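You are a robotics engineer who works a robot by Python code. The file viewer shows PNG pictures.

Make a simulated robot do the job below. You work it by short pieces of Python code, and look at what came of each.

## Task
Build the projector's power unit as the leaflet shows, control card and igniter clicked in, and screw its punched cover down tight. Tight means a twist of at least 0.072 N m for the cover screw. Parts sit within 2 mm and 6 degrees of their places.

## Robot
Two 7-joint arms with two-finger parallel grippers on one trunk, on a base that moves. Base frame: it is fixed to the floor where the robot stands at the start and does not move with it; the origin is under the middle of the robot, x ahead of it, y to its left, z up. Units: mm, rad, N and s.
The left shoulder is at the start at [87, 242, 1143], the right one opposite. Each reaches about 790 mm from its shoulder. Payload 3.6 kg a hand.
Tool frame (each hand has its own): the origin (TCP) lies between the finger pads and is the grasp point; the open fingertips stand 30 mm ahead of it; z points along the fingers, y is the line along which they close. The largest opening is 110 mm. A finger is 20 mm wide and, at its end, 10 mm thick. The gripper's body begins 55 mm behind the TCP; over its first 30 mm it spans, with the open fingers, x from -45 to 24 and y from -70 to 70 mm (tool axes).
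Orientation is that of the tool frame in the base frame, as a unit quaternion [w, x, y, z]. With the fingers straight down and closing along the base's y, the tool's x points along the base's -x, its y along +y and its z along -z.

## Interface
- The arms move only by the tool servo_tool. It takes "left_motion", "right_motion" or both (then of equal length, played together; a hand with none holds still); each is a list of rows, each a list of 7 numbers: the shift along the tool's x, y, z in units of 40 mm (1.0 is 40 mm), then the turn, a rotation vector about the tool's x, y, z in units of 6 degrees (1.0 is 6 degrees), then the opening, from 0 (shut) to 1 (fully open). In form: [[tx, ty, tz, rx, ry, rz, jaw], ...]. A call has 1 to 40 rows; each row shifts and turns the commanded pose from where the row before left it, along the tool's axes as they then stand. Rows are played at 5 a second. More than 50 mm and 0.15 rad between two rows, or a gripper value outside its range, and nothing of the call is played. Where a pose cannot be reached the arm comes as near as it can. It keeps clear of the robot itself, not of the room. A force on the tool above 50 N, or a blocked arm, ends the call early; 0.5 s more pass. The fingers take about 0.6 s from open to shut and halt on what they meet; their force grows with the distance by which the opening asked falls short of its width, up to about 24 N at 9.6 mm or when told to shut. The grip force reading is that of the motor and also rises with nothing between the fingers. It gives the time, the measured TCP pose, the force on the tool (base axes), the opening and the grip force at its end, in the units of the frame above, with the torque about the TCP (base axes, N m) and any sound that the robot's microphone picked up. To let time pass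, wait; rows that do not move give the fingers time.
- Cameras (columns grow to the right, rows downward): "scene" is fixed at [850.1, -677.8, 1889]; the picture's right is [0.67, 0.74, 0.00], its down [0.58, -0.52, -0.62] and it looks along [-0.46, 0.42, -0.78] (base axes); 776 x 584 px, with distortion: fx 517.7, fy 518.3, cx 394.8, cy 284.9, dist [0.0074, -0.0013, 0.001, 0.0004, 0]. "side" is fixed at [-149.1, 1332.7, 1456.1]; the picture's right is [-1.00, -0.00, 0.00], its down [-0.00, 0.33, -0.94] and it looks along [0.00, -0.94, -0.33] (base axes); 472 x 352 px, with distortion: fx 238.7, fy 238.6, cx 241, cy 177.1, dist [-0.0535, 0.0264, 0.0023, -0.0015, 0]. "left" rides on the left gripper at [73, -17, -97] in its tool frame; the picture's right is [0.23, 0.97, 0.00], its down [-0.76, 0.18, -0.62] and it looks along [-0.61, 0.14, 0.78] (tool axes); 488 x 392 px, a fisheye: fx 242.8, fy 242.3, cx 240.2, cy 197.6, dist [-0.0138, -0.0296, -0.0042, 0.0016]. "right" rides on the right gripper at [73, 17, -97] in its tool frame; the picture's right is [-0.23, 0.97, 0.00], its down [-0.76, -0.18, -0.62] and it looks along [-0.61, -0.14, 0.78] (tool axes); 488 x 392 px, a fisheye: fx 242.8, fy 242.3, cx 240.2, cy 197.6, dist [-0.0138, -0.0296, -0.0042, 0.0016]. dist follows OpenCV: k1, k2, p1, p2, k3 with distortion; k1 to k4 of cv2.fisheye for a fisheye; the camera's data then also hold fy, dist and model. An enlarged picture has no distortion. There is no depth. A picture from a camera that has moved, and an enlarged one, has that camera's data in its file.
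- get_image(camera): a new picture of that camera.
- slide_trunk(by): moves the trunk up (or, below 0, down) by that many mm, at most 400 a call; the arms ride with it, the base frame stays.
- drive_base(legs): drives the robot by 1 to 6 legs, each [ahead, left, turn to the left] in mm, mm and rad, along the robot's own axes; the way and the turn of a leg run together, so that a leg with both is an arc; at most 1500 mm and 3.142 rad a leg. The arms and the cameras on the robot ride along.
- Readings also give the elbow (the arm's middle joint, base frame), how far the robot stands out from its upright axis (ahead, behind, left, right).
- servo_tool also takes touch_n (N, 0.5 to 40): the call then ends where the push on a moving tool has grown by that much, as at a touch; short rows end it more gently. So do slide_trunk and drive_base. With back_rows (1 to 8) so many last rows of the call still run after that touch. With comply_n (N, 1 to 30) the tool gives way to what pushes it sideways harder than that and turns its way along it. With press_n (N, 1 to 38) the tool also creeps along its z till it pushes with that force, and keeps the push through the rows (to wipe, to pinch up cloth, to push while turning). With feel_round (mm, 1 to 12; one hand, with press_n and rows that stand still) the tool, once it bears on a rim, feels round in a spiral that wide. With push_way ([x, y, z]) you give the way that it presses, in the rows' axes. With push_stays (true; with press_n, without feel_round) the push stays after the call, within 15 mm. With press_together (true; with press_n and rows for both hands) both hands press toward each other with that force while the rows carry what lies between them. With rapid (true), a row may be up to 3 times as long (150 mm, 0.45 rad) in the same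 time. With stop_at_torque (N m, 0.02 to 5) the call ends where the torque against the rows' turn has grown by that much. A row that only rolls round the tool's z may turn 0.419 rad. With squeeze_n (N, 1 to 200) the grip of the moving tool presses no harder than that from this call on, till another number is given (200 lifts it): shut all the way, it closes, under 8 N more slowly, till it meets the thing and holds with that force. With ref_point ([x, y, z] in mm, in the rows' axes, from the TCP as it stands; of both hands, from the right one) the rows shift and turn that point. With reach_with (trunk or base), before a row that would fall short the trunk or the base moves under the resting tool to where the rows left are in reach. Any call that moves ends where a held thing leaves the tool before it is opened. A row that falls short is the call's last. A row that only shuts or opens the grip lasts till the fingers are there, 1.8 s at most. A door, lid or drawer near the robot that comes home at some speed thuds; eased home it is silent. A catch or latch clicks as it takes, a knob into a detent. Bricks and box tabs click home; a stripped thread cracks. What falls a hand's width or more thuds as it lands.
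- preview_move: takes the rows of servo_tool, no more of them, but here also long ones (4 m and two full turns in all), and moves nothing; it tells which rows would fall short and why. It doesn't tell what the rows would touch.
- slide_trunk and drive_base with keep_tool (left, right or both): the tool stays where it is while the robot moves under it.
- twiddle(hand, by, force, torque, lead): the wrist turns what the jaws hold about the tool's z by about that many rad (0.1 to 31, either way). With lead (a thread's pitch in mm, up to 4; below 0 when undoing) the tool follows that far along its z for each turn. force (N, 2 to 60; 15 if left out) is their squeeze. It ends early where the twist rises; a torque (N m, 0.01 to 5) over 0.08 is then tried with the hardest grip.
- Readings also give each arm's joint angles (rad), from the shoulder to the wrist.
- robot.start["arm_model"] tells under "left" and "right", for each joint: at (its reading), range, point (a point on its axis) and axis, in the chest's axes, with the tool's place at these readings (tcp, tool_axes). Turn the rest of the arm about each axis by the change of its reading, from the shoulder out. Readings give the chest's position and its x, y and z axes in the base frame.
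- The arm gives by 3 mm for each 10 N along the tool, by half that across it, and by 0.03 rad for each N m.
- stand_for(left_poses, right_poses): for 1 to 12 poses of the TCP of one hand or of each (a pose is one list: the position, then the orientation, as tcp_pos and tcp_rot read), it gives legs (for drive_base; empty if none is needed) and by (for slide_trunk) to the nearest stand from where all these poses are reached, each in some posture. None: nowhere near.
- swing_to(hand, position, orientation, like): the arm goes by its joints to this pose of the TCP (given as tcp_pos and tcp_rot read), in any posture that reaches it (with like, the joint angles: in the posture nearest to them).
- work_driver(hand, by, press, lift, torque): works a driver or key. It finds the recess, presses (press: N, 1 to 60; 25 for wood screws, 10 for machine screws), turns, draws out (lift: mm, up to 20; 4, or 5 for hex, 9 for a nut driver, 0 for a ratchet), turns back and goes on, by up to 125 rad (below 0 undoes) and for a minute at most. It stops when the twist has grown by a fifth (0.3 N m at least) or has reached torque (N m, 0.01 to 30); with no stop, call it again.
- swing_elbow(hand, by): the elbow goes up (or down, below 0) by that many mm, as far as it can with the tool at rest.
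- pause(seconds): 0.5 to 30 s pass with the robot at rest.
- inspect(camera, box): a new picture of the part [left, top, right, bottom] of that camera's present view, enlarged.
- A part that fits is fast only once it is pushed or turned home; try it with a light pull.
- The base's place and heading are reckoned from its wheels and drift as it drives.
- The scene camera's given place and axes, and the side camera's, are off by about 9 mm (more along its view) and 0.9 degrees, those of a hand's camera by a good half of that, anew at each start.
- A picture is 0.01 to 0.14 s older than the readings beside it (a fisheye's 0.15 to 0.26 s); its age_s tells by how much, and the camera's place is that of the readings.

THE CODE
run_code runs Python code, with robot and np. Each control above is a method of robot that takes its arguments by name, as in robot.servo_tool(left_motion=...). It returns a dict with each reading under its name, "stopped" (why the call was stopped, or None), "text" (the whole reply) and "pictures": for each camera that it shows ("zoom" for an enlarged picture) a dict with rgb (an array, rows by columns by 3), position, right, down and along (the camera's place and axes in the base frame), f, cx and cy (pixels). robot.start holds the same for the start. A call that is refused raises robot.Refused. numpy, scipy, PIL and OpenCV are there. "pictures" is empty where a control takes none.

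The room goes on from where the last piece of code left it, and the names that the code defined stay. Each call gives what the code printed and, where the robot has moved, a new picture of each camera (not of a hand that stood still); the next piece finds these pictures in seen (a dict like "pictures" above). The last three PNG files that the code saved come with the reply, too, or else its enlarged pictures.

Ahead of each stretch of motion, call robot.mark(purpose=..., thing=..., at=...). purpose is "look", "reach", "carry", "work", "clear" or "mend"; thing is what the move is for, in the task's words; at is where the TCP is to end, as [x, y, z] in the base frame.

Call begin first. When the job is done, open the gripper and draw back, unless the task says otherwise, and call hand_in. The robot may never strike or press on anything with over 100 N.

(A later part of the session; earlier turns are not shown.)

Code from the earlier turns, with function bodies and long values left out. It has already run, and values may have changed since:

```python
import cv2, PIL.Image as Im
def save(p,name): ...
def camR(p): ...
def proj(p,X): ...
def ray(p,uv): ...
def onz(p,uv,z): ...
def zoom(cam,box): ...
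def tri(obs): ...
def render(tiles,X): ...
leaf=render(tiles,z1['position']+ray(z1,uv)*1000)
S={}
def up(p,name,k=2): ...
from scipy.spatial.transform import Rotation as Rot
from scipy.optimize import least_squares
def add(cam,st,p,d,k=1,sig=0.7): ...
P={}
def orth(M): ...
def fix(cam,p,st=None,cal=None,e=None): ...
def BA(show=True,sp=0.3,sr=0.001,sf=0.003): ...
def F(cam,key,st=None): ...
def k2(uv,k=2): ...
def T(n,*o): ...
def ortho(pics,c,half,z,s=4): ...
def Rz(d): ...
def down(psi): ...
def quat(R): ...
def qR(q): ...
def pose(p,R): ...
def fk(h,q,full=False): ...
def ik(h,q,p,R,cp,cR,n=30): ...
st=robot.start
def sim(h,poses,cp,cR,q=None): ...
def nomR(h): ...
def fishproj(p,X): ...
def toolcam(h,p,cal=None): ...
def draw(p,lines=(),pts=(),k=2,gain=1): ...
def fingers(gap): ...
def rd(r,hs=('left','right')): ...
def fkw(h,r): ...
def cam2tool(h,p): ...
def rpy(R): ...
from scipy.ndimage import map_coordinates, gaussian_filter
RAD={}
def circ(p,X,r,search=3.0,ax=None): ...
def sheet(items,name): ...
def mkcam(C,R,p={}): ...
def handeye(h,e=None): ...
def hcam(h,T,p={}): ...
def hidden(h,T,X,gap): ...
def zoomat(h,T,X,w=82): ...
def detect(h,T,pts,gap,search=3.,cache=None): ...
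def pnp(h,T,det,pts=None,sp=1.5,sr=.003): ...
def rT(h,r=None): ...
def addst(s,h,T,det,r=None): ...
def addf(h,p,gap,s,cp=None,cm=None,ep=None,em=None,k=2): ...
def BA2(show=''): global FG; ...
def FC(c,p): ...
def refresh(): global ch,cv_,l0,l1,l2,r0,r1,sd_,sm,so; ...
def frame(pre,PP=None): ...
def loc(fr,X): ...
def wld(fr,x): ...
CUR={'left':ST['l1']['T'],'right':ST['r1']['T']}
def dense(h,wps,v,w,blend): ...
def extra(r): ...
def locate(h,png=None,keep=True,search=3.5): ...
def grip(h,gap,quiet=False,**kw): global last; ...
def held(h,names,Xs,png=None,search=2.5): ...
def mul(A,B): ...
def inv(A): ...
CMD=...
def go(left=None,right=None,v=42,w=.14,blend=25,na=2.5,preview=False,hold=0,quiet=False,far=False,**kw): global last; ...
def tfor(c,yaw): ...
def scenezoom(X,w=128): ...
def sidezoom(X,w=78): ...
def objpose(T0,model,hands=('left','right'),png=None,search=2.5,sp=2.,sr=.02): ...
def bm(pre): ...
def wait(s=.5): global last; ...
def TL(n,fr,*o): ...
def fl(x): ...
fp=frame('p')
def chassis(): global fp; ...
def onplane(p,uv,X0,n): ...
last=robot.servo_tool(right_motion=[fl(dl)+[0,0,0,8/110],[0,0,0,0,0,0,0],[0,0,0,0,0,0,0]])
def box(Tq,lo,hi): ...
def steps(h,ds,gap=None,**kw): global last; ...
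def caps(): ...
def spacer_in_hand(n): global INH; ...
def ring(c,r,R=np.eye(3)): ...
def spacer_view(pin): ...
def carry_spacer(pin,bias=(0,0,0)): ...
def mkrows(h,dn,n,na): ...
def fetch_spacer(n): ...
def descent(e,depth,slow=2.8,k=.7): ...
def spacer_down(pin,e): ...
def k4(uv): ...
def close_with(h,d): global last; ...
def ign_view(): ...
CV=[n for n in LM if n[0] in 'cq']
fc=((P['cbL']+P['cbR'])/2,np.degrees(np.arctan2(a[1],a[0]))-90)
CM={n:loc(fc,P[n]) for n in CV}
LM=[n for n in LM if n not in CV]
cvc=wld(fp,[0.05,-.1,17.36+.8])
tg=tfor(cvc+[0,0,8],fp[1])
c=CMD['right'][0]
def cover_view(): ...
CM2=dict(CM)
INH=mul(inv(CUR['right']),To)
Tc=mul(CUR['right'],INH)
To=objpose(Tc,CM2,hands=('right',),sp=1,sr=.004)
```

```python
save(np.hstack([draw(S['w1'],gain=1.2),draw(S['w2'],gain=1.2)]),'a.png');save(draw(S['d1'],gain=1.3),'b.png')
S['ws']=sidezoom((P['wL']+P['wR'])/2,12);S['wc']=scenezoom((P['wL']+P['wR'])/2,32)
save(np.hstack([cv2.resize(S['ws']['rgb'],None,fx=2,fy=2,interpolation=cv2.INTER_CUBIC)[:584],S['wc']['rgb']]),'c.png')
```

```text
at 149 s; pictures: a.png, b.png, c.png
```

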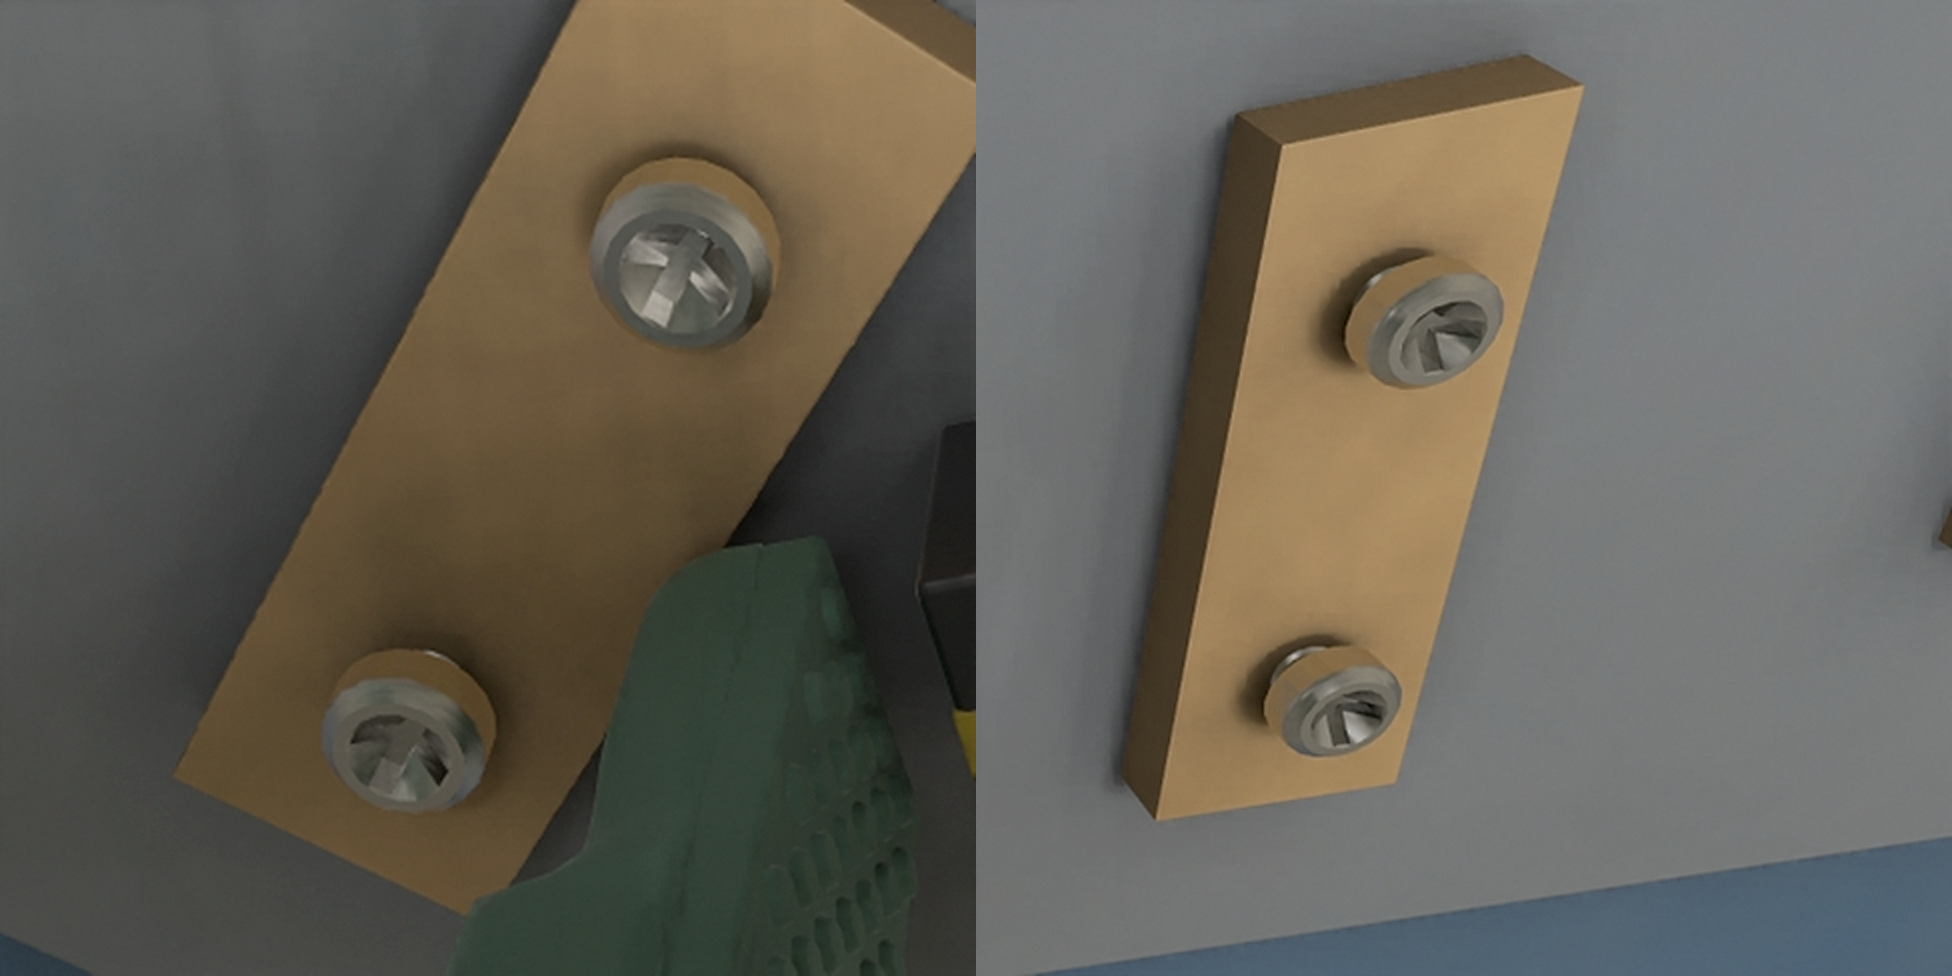

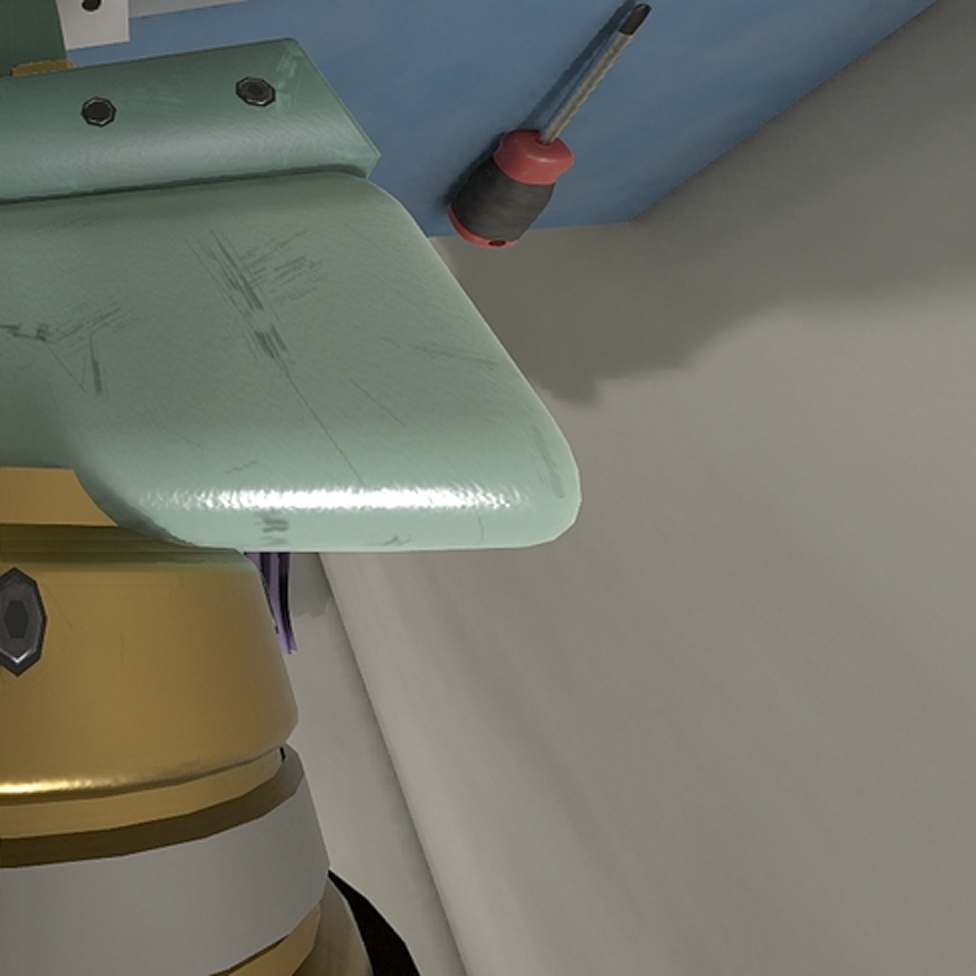

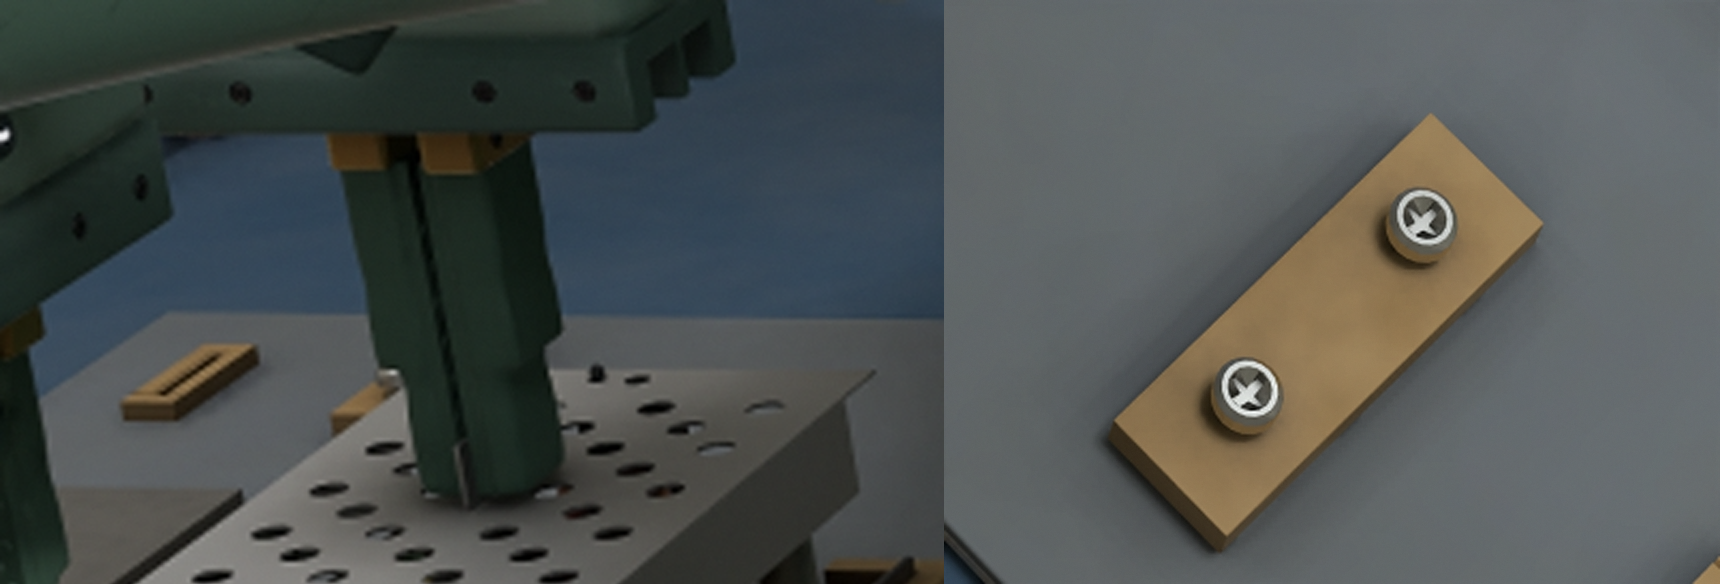

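```python
w1,w2,wc=S['w1'],S['w2'],S['wc']
wL=T('wL',(w1,k2((679,278))),(w2,k2((1443-976,337))),(wc,(1424-944,217.5)))
wR=T('wR',(w1,k2((398,758))),(w2,k2((1346-976,718))),(wc,(1249-944,387)))
HC={n:T(n,(w2,k2((a[0]-976,a[1]))),(wc,(b[0]-944,b[1]))) for n,a,b in [('nL',(1282,146),(1431,112)),('fL',(1584,86),(1544,223)),('nR',(1157,821),(1113,423)),('fR',(1396,783),(1226,538))]}
def screwL(top,R=np.eye(3),ln=13):
    z=R[:,2];return [ring(top,2.9,R),ring(top,3.75,R),ring(top-z*1.4,4.75,R),ring(top-z*5,4.75,R),ring(top-z*ln,2.3,R)]
L=screwL(wL)+screwL(wR)
save(np.hstack([draw(w1,L),draw(w2,L)]),'a.png')
for w in (wL,wR):
    for p in (w1,w2,wc): d=circ(p,w,2.9,.6);print(d['X'],d['r'],d['ok'])
save(cv2.resize(leaf[965:1060,410:520],None,fx=8,fy=8,interpolation=cv2.INTER_CUBIC),'b.png')
```

```text
wL [ 706.  -276.5  839.5] [0.3 0.1 0.2]
wR [ 705.3 -310.4  839.7] [0.4 0.2 0.2]
nL [ 696.1 -262.4  832.7] [0.1 0.1]
fL [ 716.  -262.7  832.7] [0.1 0.1]
nR [ 695.3 -324.5  832.5] [0. 0.]
fR [ 715.1 -324.7  832.5] [0. 0.]
[ 706.393 -276.12   839.525] 3.13639475213701 0.5416666666666666
[ 705.831 -276.574  839.525] 2.870935018915201 0.6041666666666666
[ 705.721 -276.428  839.525] 2.9123277766809217 0.875
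[ 705.67  -310.54   839.673] 2.871413185821387 0.5416666666666666
[ 705.296 -310.468  839.673] 2.7988861313846307 0.4375
[ 705.189 -310.292  839.673] 3.0404003215731215 0.7916666666666666
at 149 s; pictures: a.png, b.png
```

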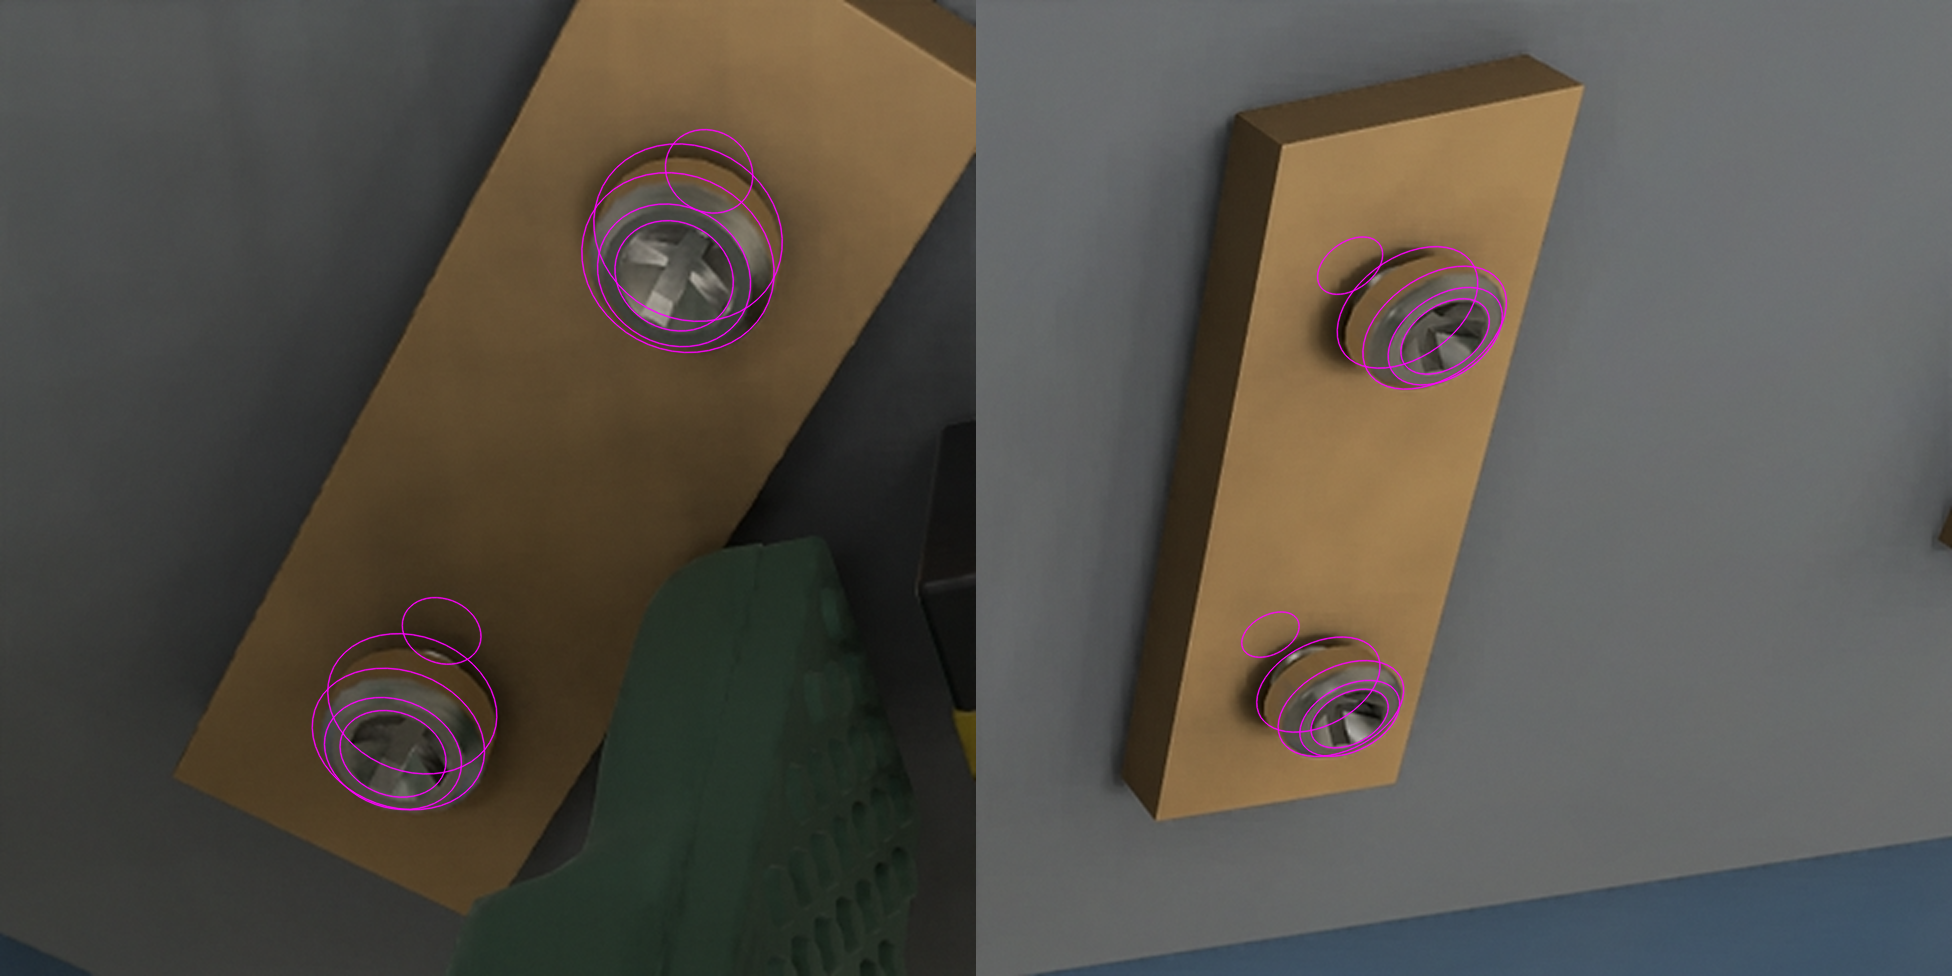

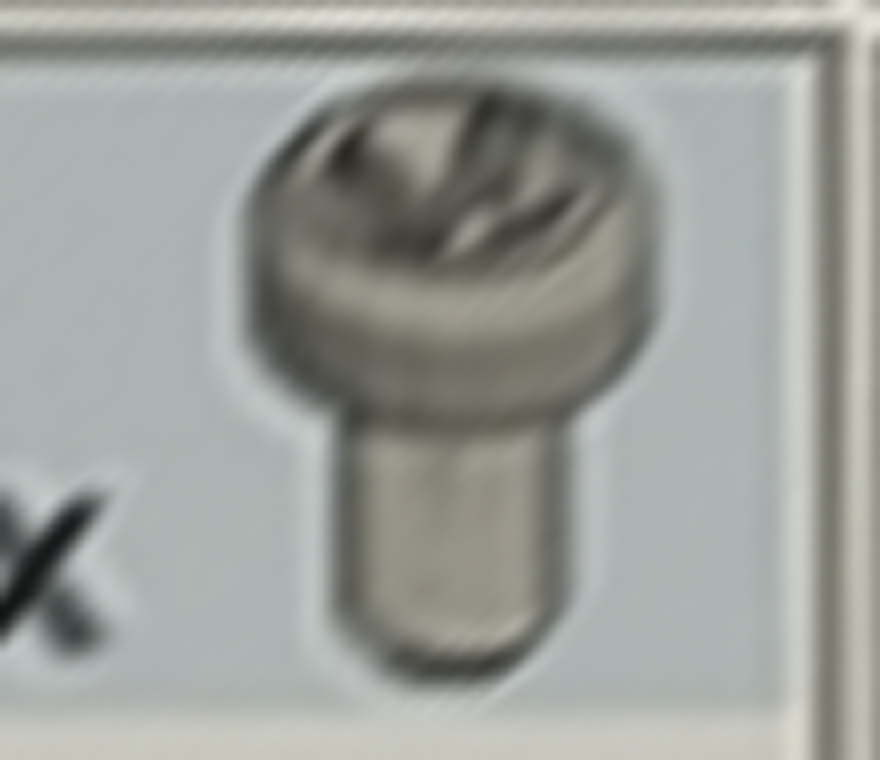

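```python
wL=np.array([705.75,-276.45,839.6]);wR=np.array([705.2,-310.35,839.6])
for n in HC: HC[n][2]=832.6
HEDGE=[(HC['nL'],HC['fL']),(HC['fL'],HC['fR']),(HC['fR'],HC['nR']),(HC['nR'],HC['nL'])]
def edgeloc(h,edges,centre,w=130,png=None,extraL=()):
    T0=((rT(h)[0]+CUR[h][0])/2,rT(h)[1]);z=zoomat(h,T0,centre,w);im=cv2.GaussianBlur(z['rgb'].astype(np.float32),(0,0),.8);gap=last[h+'_finger_gap']
    X=[];N=[]
    for a,b in edges:
        Ln=np.linalg.norm(b-a);t=(b-a)/Ln
        for s in np.arange(1.5,Ln-1.4,1.5):
            if not hidden(h,T0,a+t*s,gap): X.append(a+t*s);N.append([-t[1],t[0],0])
    X=np.array(X);N=np.array(N);x=np.zeros(6)
    def mk(x): return T0[0]+x[:3],Rot.from_rotvec(x[3:]).as_matrix()@T0[1]
    for rg in (1.6,.8,.4):
        p=hcam(h,mk(x),z);s=np.linspace(-rg-.3,rg+.3,61);uv=proj(p,X[:,None]+N[:,None]*s[None,:,None]).astype(np.float32)
        pr=cv2.remap(im,uv[...,0],uv[...,1],cv2.INTER_CUBIC);gr=np.linalg.norm(np.gradient(gaussian_filter(pr,(0,1.5,0),mode='nearest'),axis=1),axis=-1)
        wt=np.clip(gr-.75*gr.max(1,keepdims=True),0,None)+1e-12;sm_=(wt*s).sum(1)/wt.sum(1);U=proj(p,X+N*sm_[:,None]);ok=(U.min(1)>2)&(U.max(1)<485)
        def res(x):
            Y=onz(hcam(h,mk(x),z),U[ok],X[ok,2]);return np.r_[((Y-X[ok])*N[ok]).sum(1)/.25,x[:3]/1.2,x[3:]/.002]
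        o=least_squares(res,x,loss='cauchy',f_scale=1.,x_scale=[1,1,1,.003,.003,.003]);x=o.x
    T_=mk(x);sd=np.sqrt(np.diag(np.linalg.pinv(o.jac.T@o.jac)))
    print(h,'edges:',T_[0].round(2),rpy(T_[1]),'inl',(np.abs(o.fun[:-6])<.6).sum(),'/',ok.sum(),'sd',sd[:3].round(2),'vs plan',(T_[0]-CUR[h][0]).round(2),'vs reading',(T_[0]-rT(h)[0]).round(1));CUR[h]=T_
    if png: save(draw(hcam(h,T_,z),[list(e) for e in edges]+list(extraL)),png)
def screwL(top,R=np.eye(3),ln=13):
    z=R[:,2];return [ring(top,2.9,R),ring(top-z*4.4,4.5,R),ring(top-z*ln,2.,R)]
def cover_now():
    global CVT
    zs=scenezoom(CVT[0]);A=[];B=[]
    for n,x in CM2.items():
        if n[0]=='c': continue
        d=circ(zs,CVT[0]+CVT[1]@x,RAD[n],1.5)
        if d['ok']>.9 and abs(d['r']-3.87)<.12: A.append(x);B.append(d['X'])
    if len(A)>=4:
        A=np.array(A);B=np.array(B);a=A-A.mean(0);b=B-B.mean(0);th=np.degrees(np.arctan2((a[:,0]*b[:,1]-a[:,1]*b[:,0]).sum(),(a[:,:2]*b[:,:2]).sum()))
        CVT=(B.mean(0)-Rz(th)@A.mean(0),Rz(th));print('cover',len(A),loc(fp,CVT[0]).round(2),round(th-fp[1],2),'res',np.abs(b-a@Rz(th).T).max().round(2))
    for n,x in CM2.items(): P[n]=CVT[0]+CVT[1]@x
CVT=(wld(fp,[0,0.1,18.3]),Rz(fp[1]))
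c,R=CMD['right']=(CUR['right'][0]-[0,0,.6],Rot.from_rotvec([0,-.003,0]).as_matrix()@CUR['right'][1])
robot.mark(purpose='clear',thing='punched cover',at=fl(c+[0,0,35]))
grip('right',14,quiet=True)
g=wL+[0,0,25.1];Rg=down(-1)
robot.mark(purpose='reach',thing='cover screw',at=fl(g))
go(right=[([c[0],c[1],955],R,14),(g+[0,0,60],Rg,20),(g+[0,0,5],Rg,20)],far=True,v=36,blend=20,hold=2,na=3)
cover_now();LM=[n for n in CM2 if n[0] in 'qu']
edgeloc('right',HEDGE,(wL+wR)/2,png='a.png',extraL=screwL(wL)+screwL(wR))
up(scenezoom(CVT[0],100),'b.png',1.5)
```

```text
t 154.0 stopped None
right [703.7, -277.0, 868.6] rpy [ 0.12  0.34 -1.38] F [0.1, -0.2, -0.2] T [-0.03, 0.0, -0.01] gap 20.6 gf 0.0 q [1.721, 0.724, -1.796, 1.899, -2.154, 1.606, -2.398]
  > left_mean force: [-0.4, -0.28, 0.35]
  > right_mean force: [-0.04, -0.18, -0.02]
  > right joints allow a turn about the tool's z of: [5.76, -0.698]
cover 15 [ 0.47  0.36 18.3 ] -0.03 res 0.07
right edges: [ 705.35 -275.93  868.42] [ 0.09  0.35 -1.26] inl 65 / 67 sd [0.29 0.31 0.54] vs plan [-0.4   0.52 -1.28] vs reading [ 1.6  1.1 -0.2]
at 154 s; pictures: scene, right, side, a.png, b.png
```

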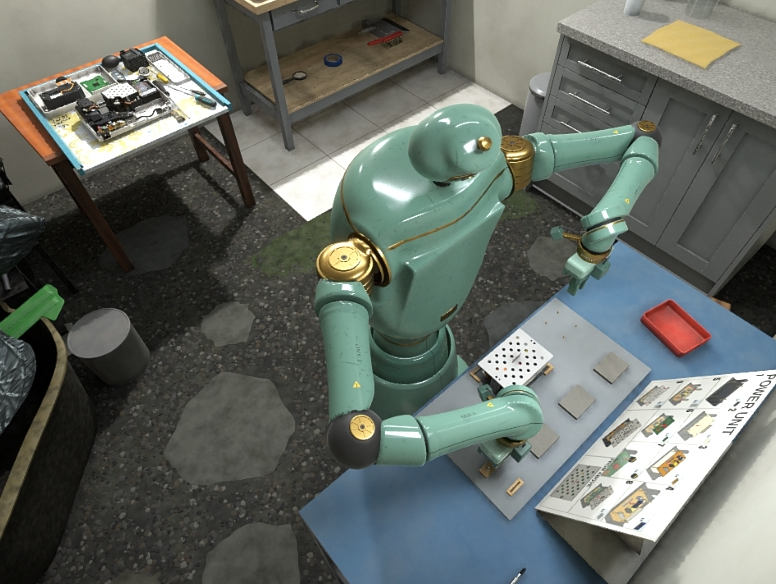

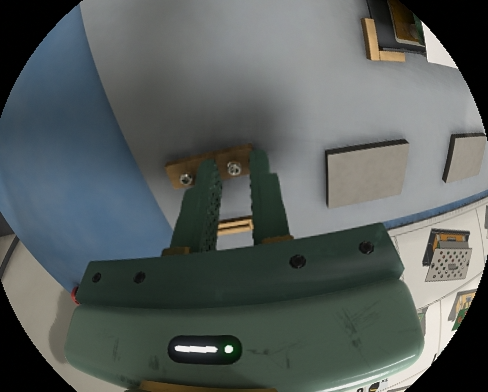

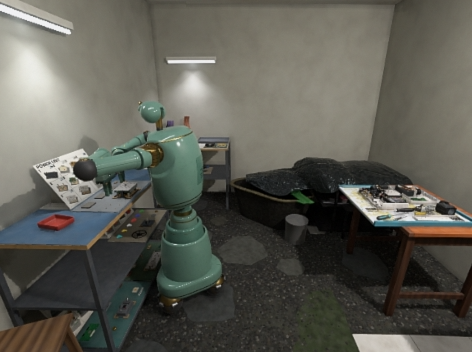

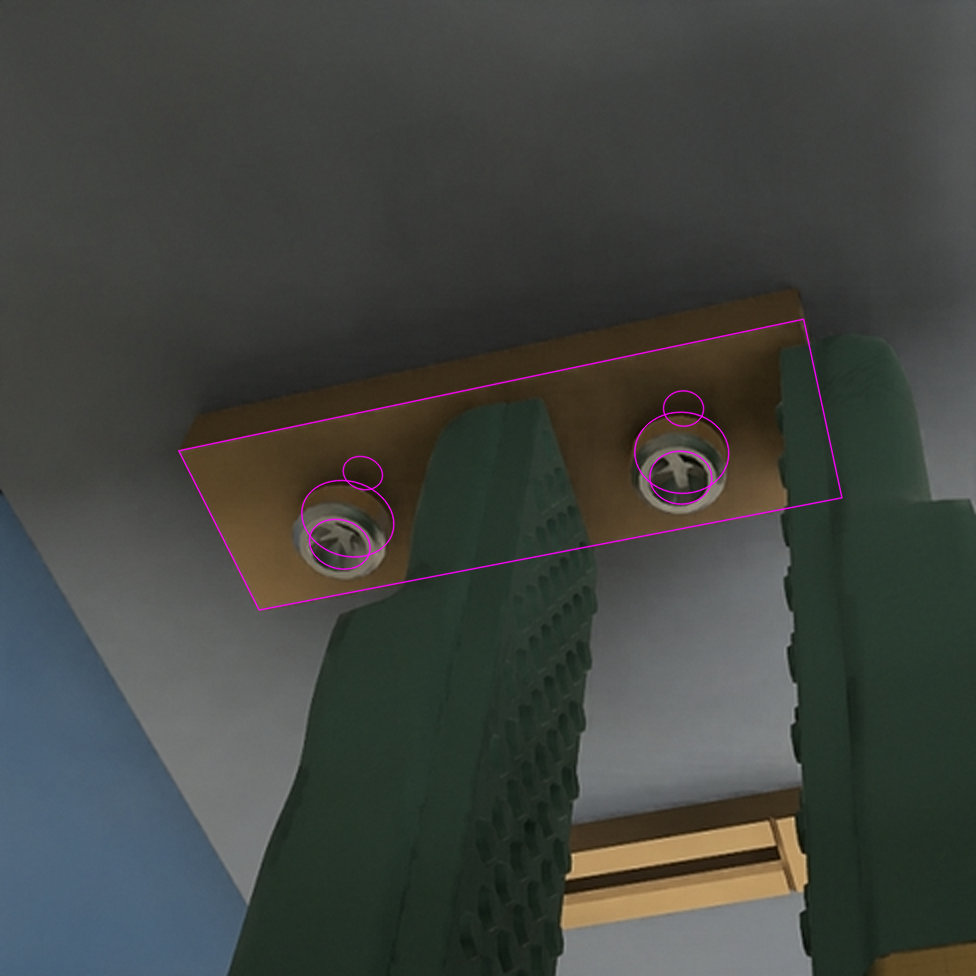

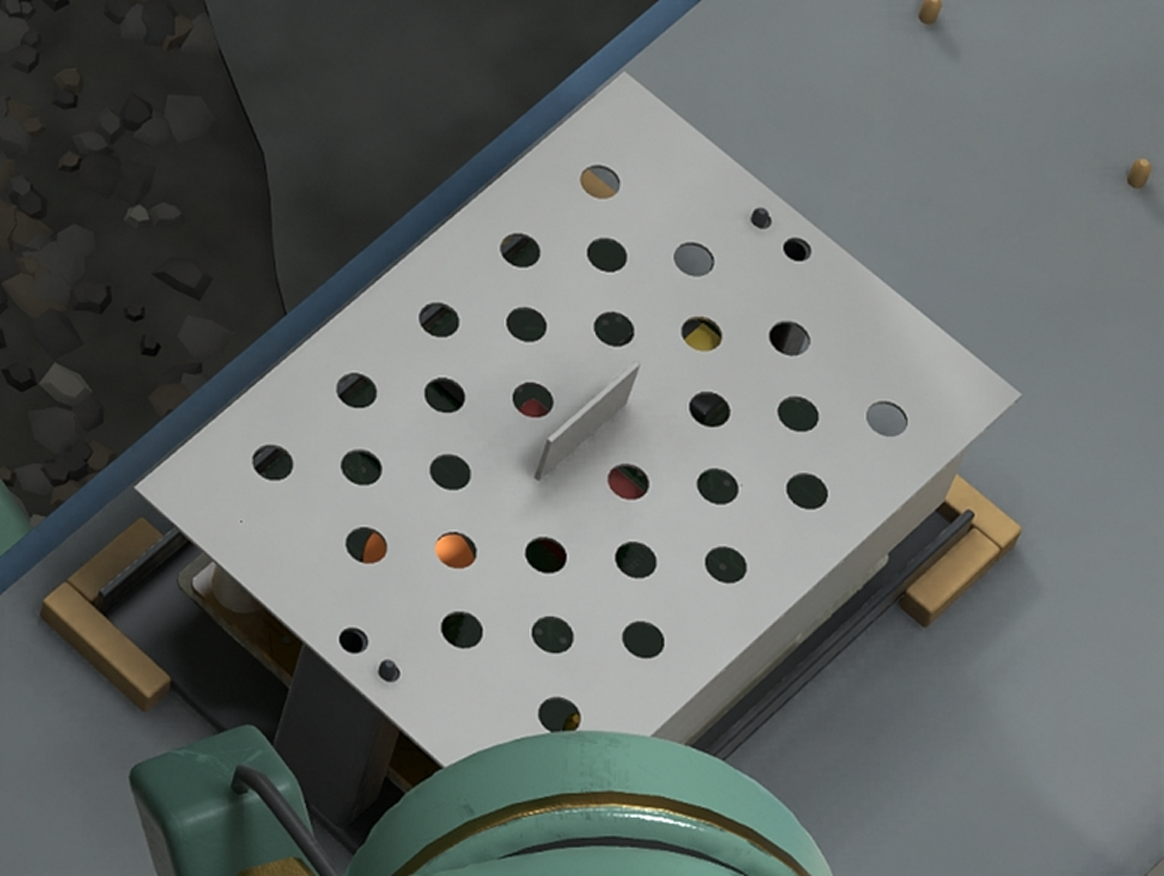

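```python
def pick_screw(w,other=()):
    global INH
    g=w+[0,0,25.1];e=g-CUR['right'][0]
    steps('right',[e*.25,e*.4,e*.25,e*.1],gap=14)
    grip('right',0,quiet=True);wait();rd(last,('right',));extra(last)
    edgeloc('right',HEDGE,(wL+wR)/2)
    x=mul(inv(CUR['right']),(w,Rz(rpy(CUR['right'][1])[2])));INH=(x[0]*[1,0,1],x[1]);print(x[0])
    Tq=mul(CUR['right'],INH);save(draw(zoomat('right',CUR['right'],w,50),screwL(*Tq),gain=1.4),'c.png')
    assert 7<last['right_finger_gap']<10
pick_screw(wL)
def screw_view(hn):
    Tq=mul(CUR['right'],INH);e=Tq[0]-Tq[1][:,2]*13-P[hn];print('tip - hole',e.round(2))
    L=screwL(*Tq)+[ring(P[hn],2.7)]
    S['sr']=zoomat('right',CUR['right'],P[hn]+[0,0,8],56);S['sl']=zoomat('left',CUR['left'],P[hn]+[0,0,8],24)
    save(np.hstack([draw(S['sr'],L,gain=1.4),draw(S['sl'],L,gain=1.4)]),'a.png');return e
def carry_screw(hn):
    tg=tfor(P[hn]+[0,0,13+4],-1);print(tg[0],rpy(tg[1]))
    robot.mark(purpose='carry',thing='cover screw',at=fl(tg[0]-[0,0,6]))
    c=CMD['right'][0]
    go(right=[([c[0],c[1],940],None),([tg[0][0],tg[0][1],958],tg[1]),(tg[0],tg[1])],far=True,v=34,blend=20,na=3.5,hold=3)
    locate('right','b.png',keep=False);locate('left',keep=False);return screw_view(hn)
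e=carry_screw('cbL')
```

```text
t 155.3 stopped None
right [706.1, -276.8, 863.4] rpy [ 0.    0.23 -0.8 ] F [-0.3, -0.2, -0.1] T [0.02, 0.01, 0.01] gap 13.6 gf 0.1 q [1.716, 0.723, -1.799, 1.888, -2.155, 1.597, -2.41]
  > right joints allow a turn about the tool's z of: [5.76, -0.698]
t 156.4 stopped None
right [706.6, -275.8, 864.3] rpy [ 0.    0.23 -0.8 ] F [-0.1, -0.2, 0.1] T [0.03, 0.01, 0.04] gap 7.9 gf 23.6 q [1.716, 0.724, -1.799, 1.892, -2.154, 1.597, -2.409]
  > left_mean force: [-0.17, -0.31, 0.1]
  > right_mean force: [-0.04, 0.1, 0.14]
right edges: [ 705.92 -276.7   864.69] [-0.    0.23 -0.8 ] inl 48 / 50 sd [0.3  0.3  0.56] vs plan [ 0.17 -0.25 -0.01] vs reading [-0.7 -0.9  0.4]
[ 0.072  0.246 25.089]
[593.162 -31.007 922.656] [-0.    0.23 -1.  ]
t 160.5 stopped None
right [593.7, -32.2, 920.8] rpy [-0.11  0.23 -0.8 ] F [0.0, 0.2, 0.3] T [0.0, 0.01, 0.0] gap 7.9 gf 23.8 q [1.758, 0.021, -1.663, 1.831, -2.149, 1.785, -1.862]
  > left_mean force: [0.27, 0.02, -0.02]
  > right_mean force: [-0.3, 0.22, -0.17]
  > right joints allow a turn about the tool's z of: [5.236, -1.222]
right seen at [592.97 -31.97 920.67] [-0.    0.29 -0.94] n 12 res 0.29 sd [0.12 0.08 0.24] | vs plan [-0.19 -0.96 -1.98] [-0.    0.06  0.06] | vs reading [-0.7  0.2 -0.1]
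left seen at [573.85 134.08 949.43] [-0.06  0.25 -1.05] n 3 res 0.14 sd [0.44 0.37 0.72] | vs plan [-0.1  -0.02 -0.23] [0.02 0.01 0.1 ] | vs reading [-0.3  0.5 -0.9]
tip - hole [-0.23 -0.96  2.02]
at 161 s; pictures: scene, right, side, c.png, b.png, a.png
```

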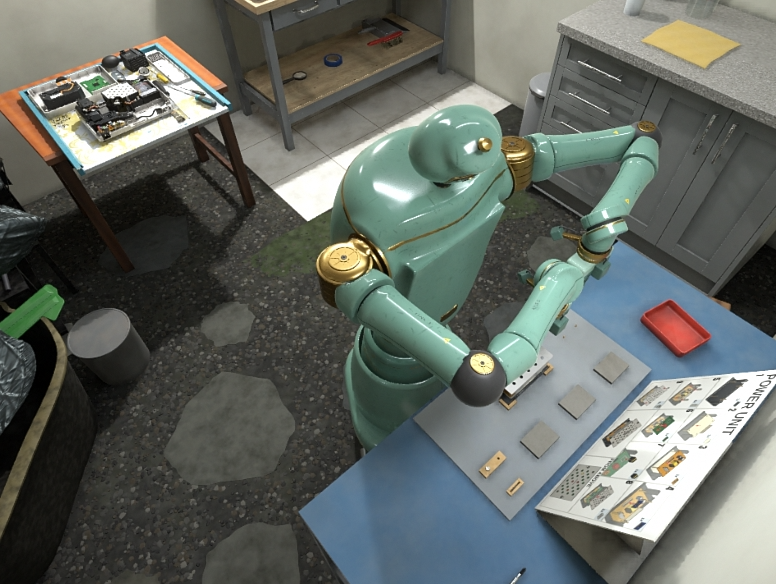

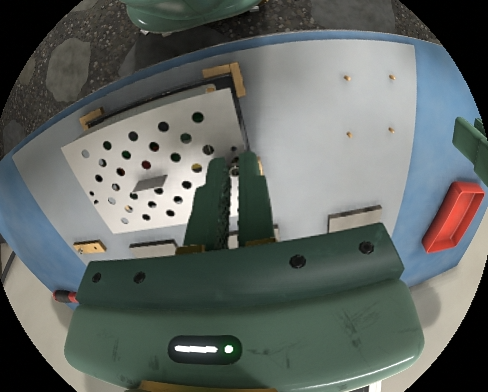

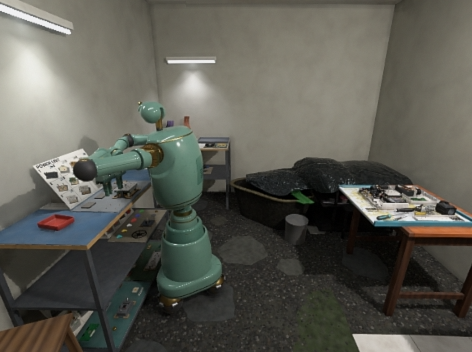

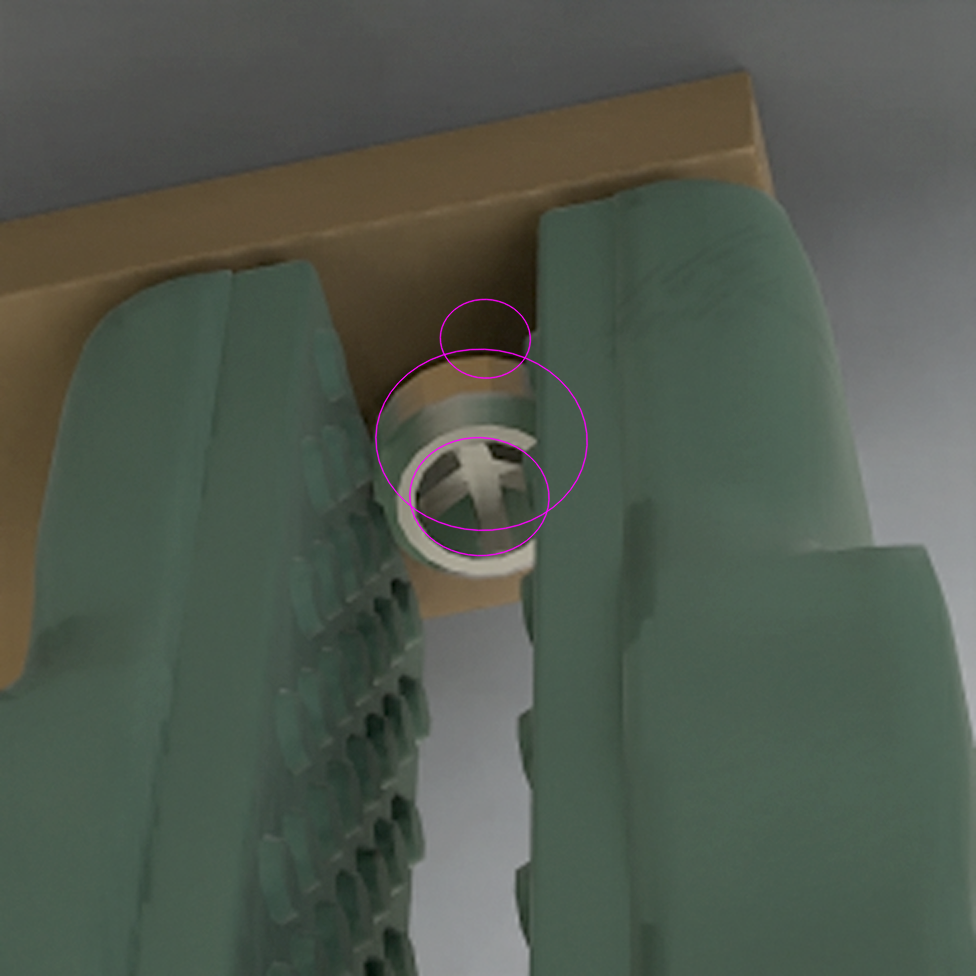

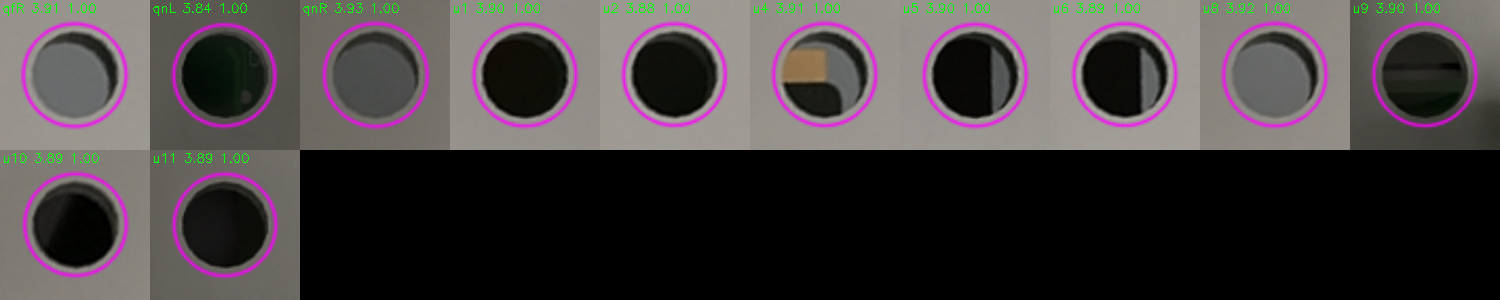

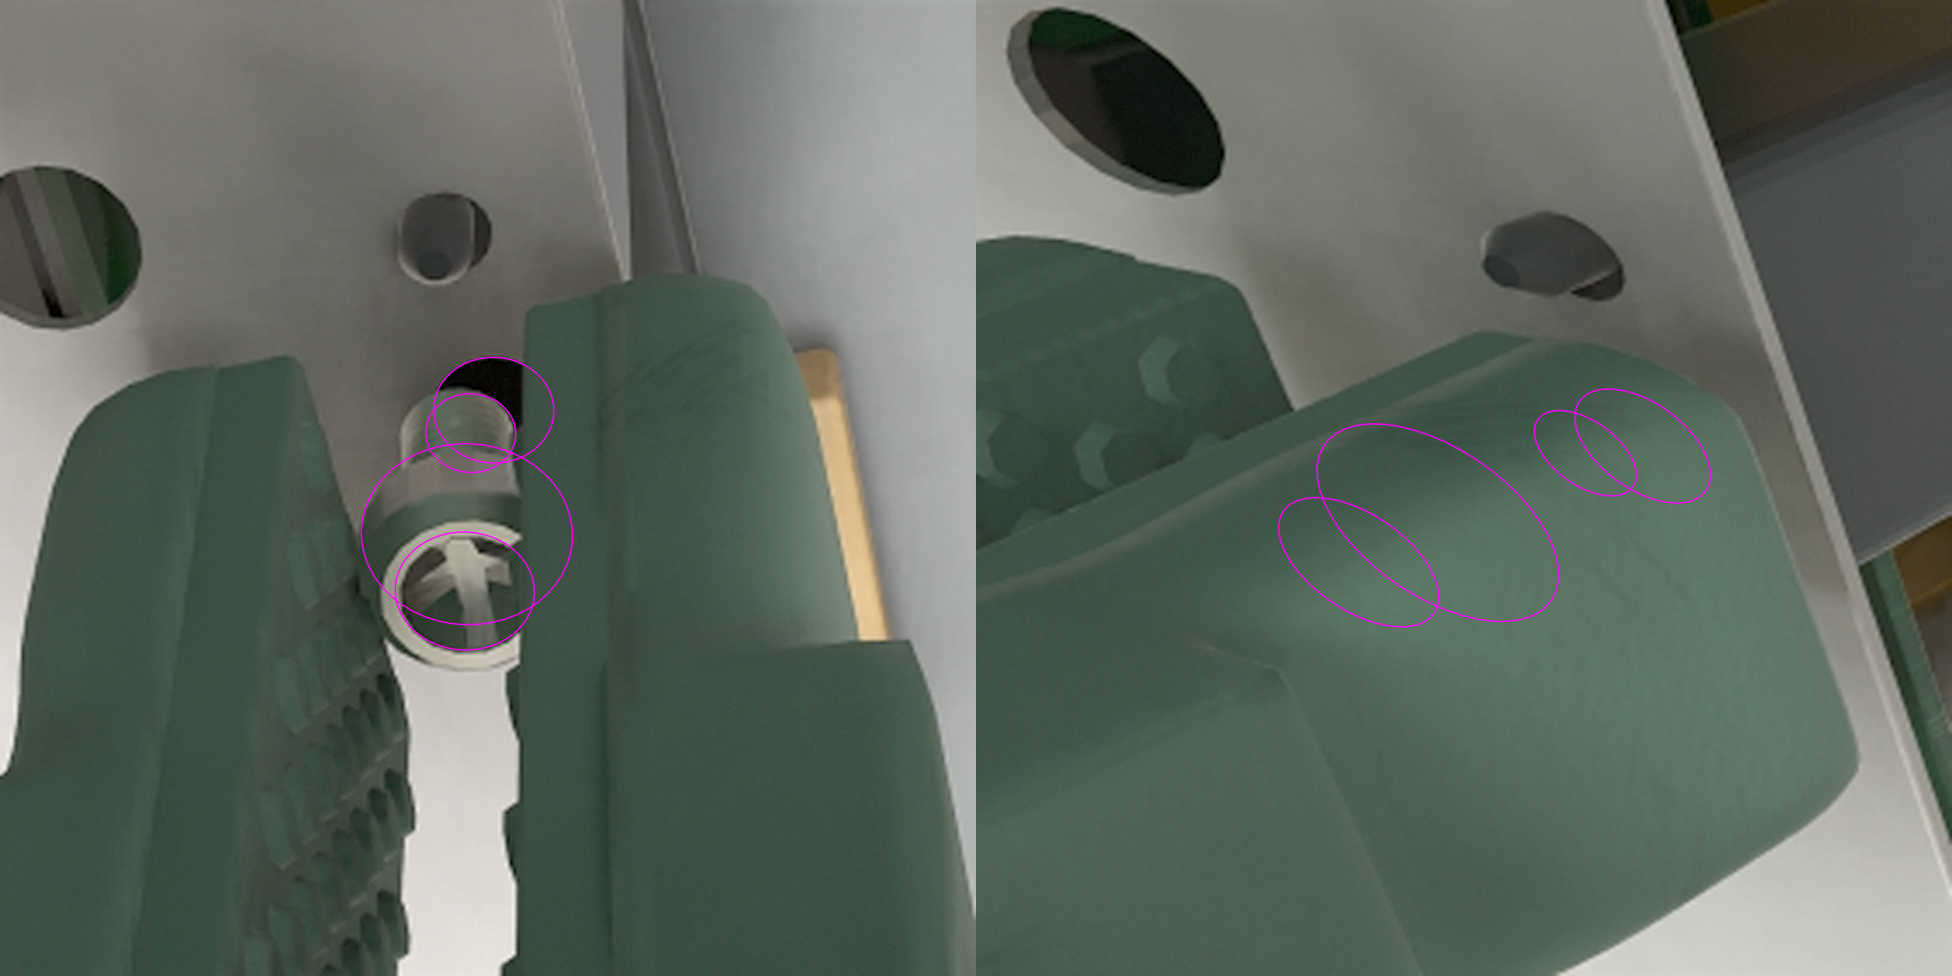

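```python
Tq=mul(CUR['right'],INH)
def sidezoom(X,w=78):
    p=FC('side',st['pictures']['side']);c=(X-p['position'])@camR(p).T
    u=cv2.projectPoints(c.reshape(1,3),np.zeros(3),np.zeros(3),np.array([[238.7,0,241],[0,238.6,177.1],[0,0,1]]),p['dist'])[0].ravel()
    return FC('side',zoom('side',[u[0]-w/2,u[1]-w*3/8,u[0]+w/2,u[1]+w*3/8]))
def shank(Tq,ln=13):
    t,R=Tq;z=R[:,2];return [ring(t-z*ln,2.5,R),[t,t-z*ln]]
za=zoomat('right',CUR['right'],P['cbL']+[0,0,8],24);zb=sidezoom(P['cbL']+[0,0,8],16)
save(np.hstack([draw(za,[],gain=1.4),draw(za,shank(Tq)+screwL(*Tq)[:2],gain=1.4)]),'a.png');save(draw(zb,shank(Tq)+[ring(P['cbL'],2.7)],k=3,gain=1.4),'b.png')
```

```text
at 161 s; pictures: a.png, b.png
```

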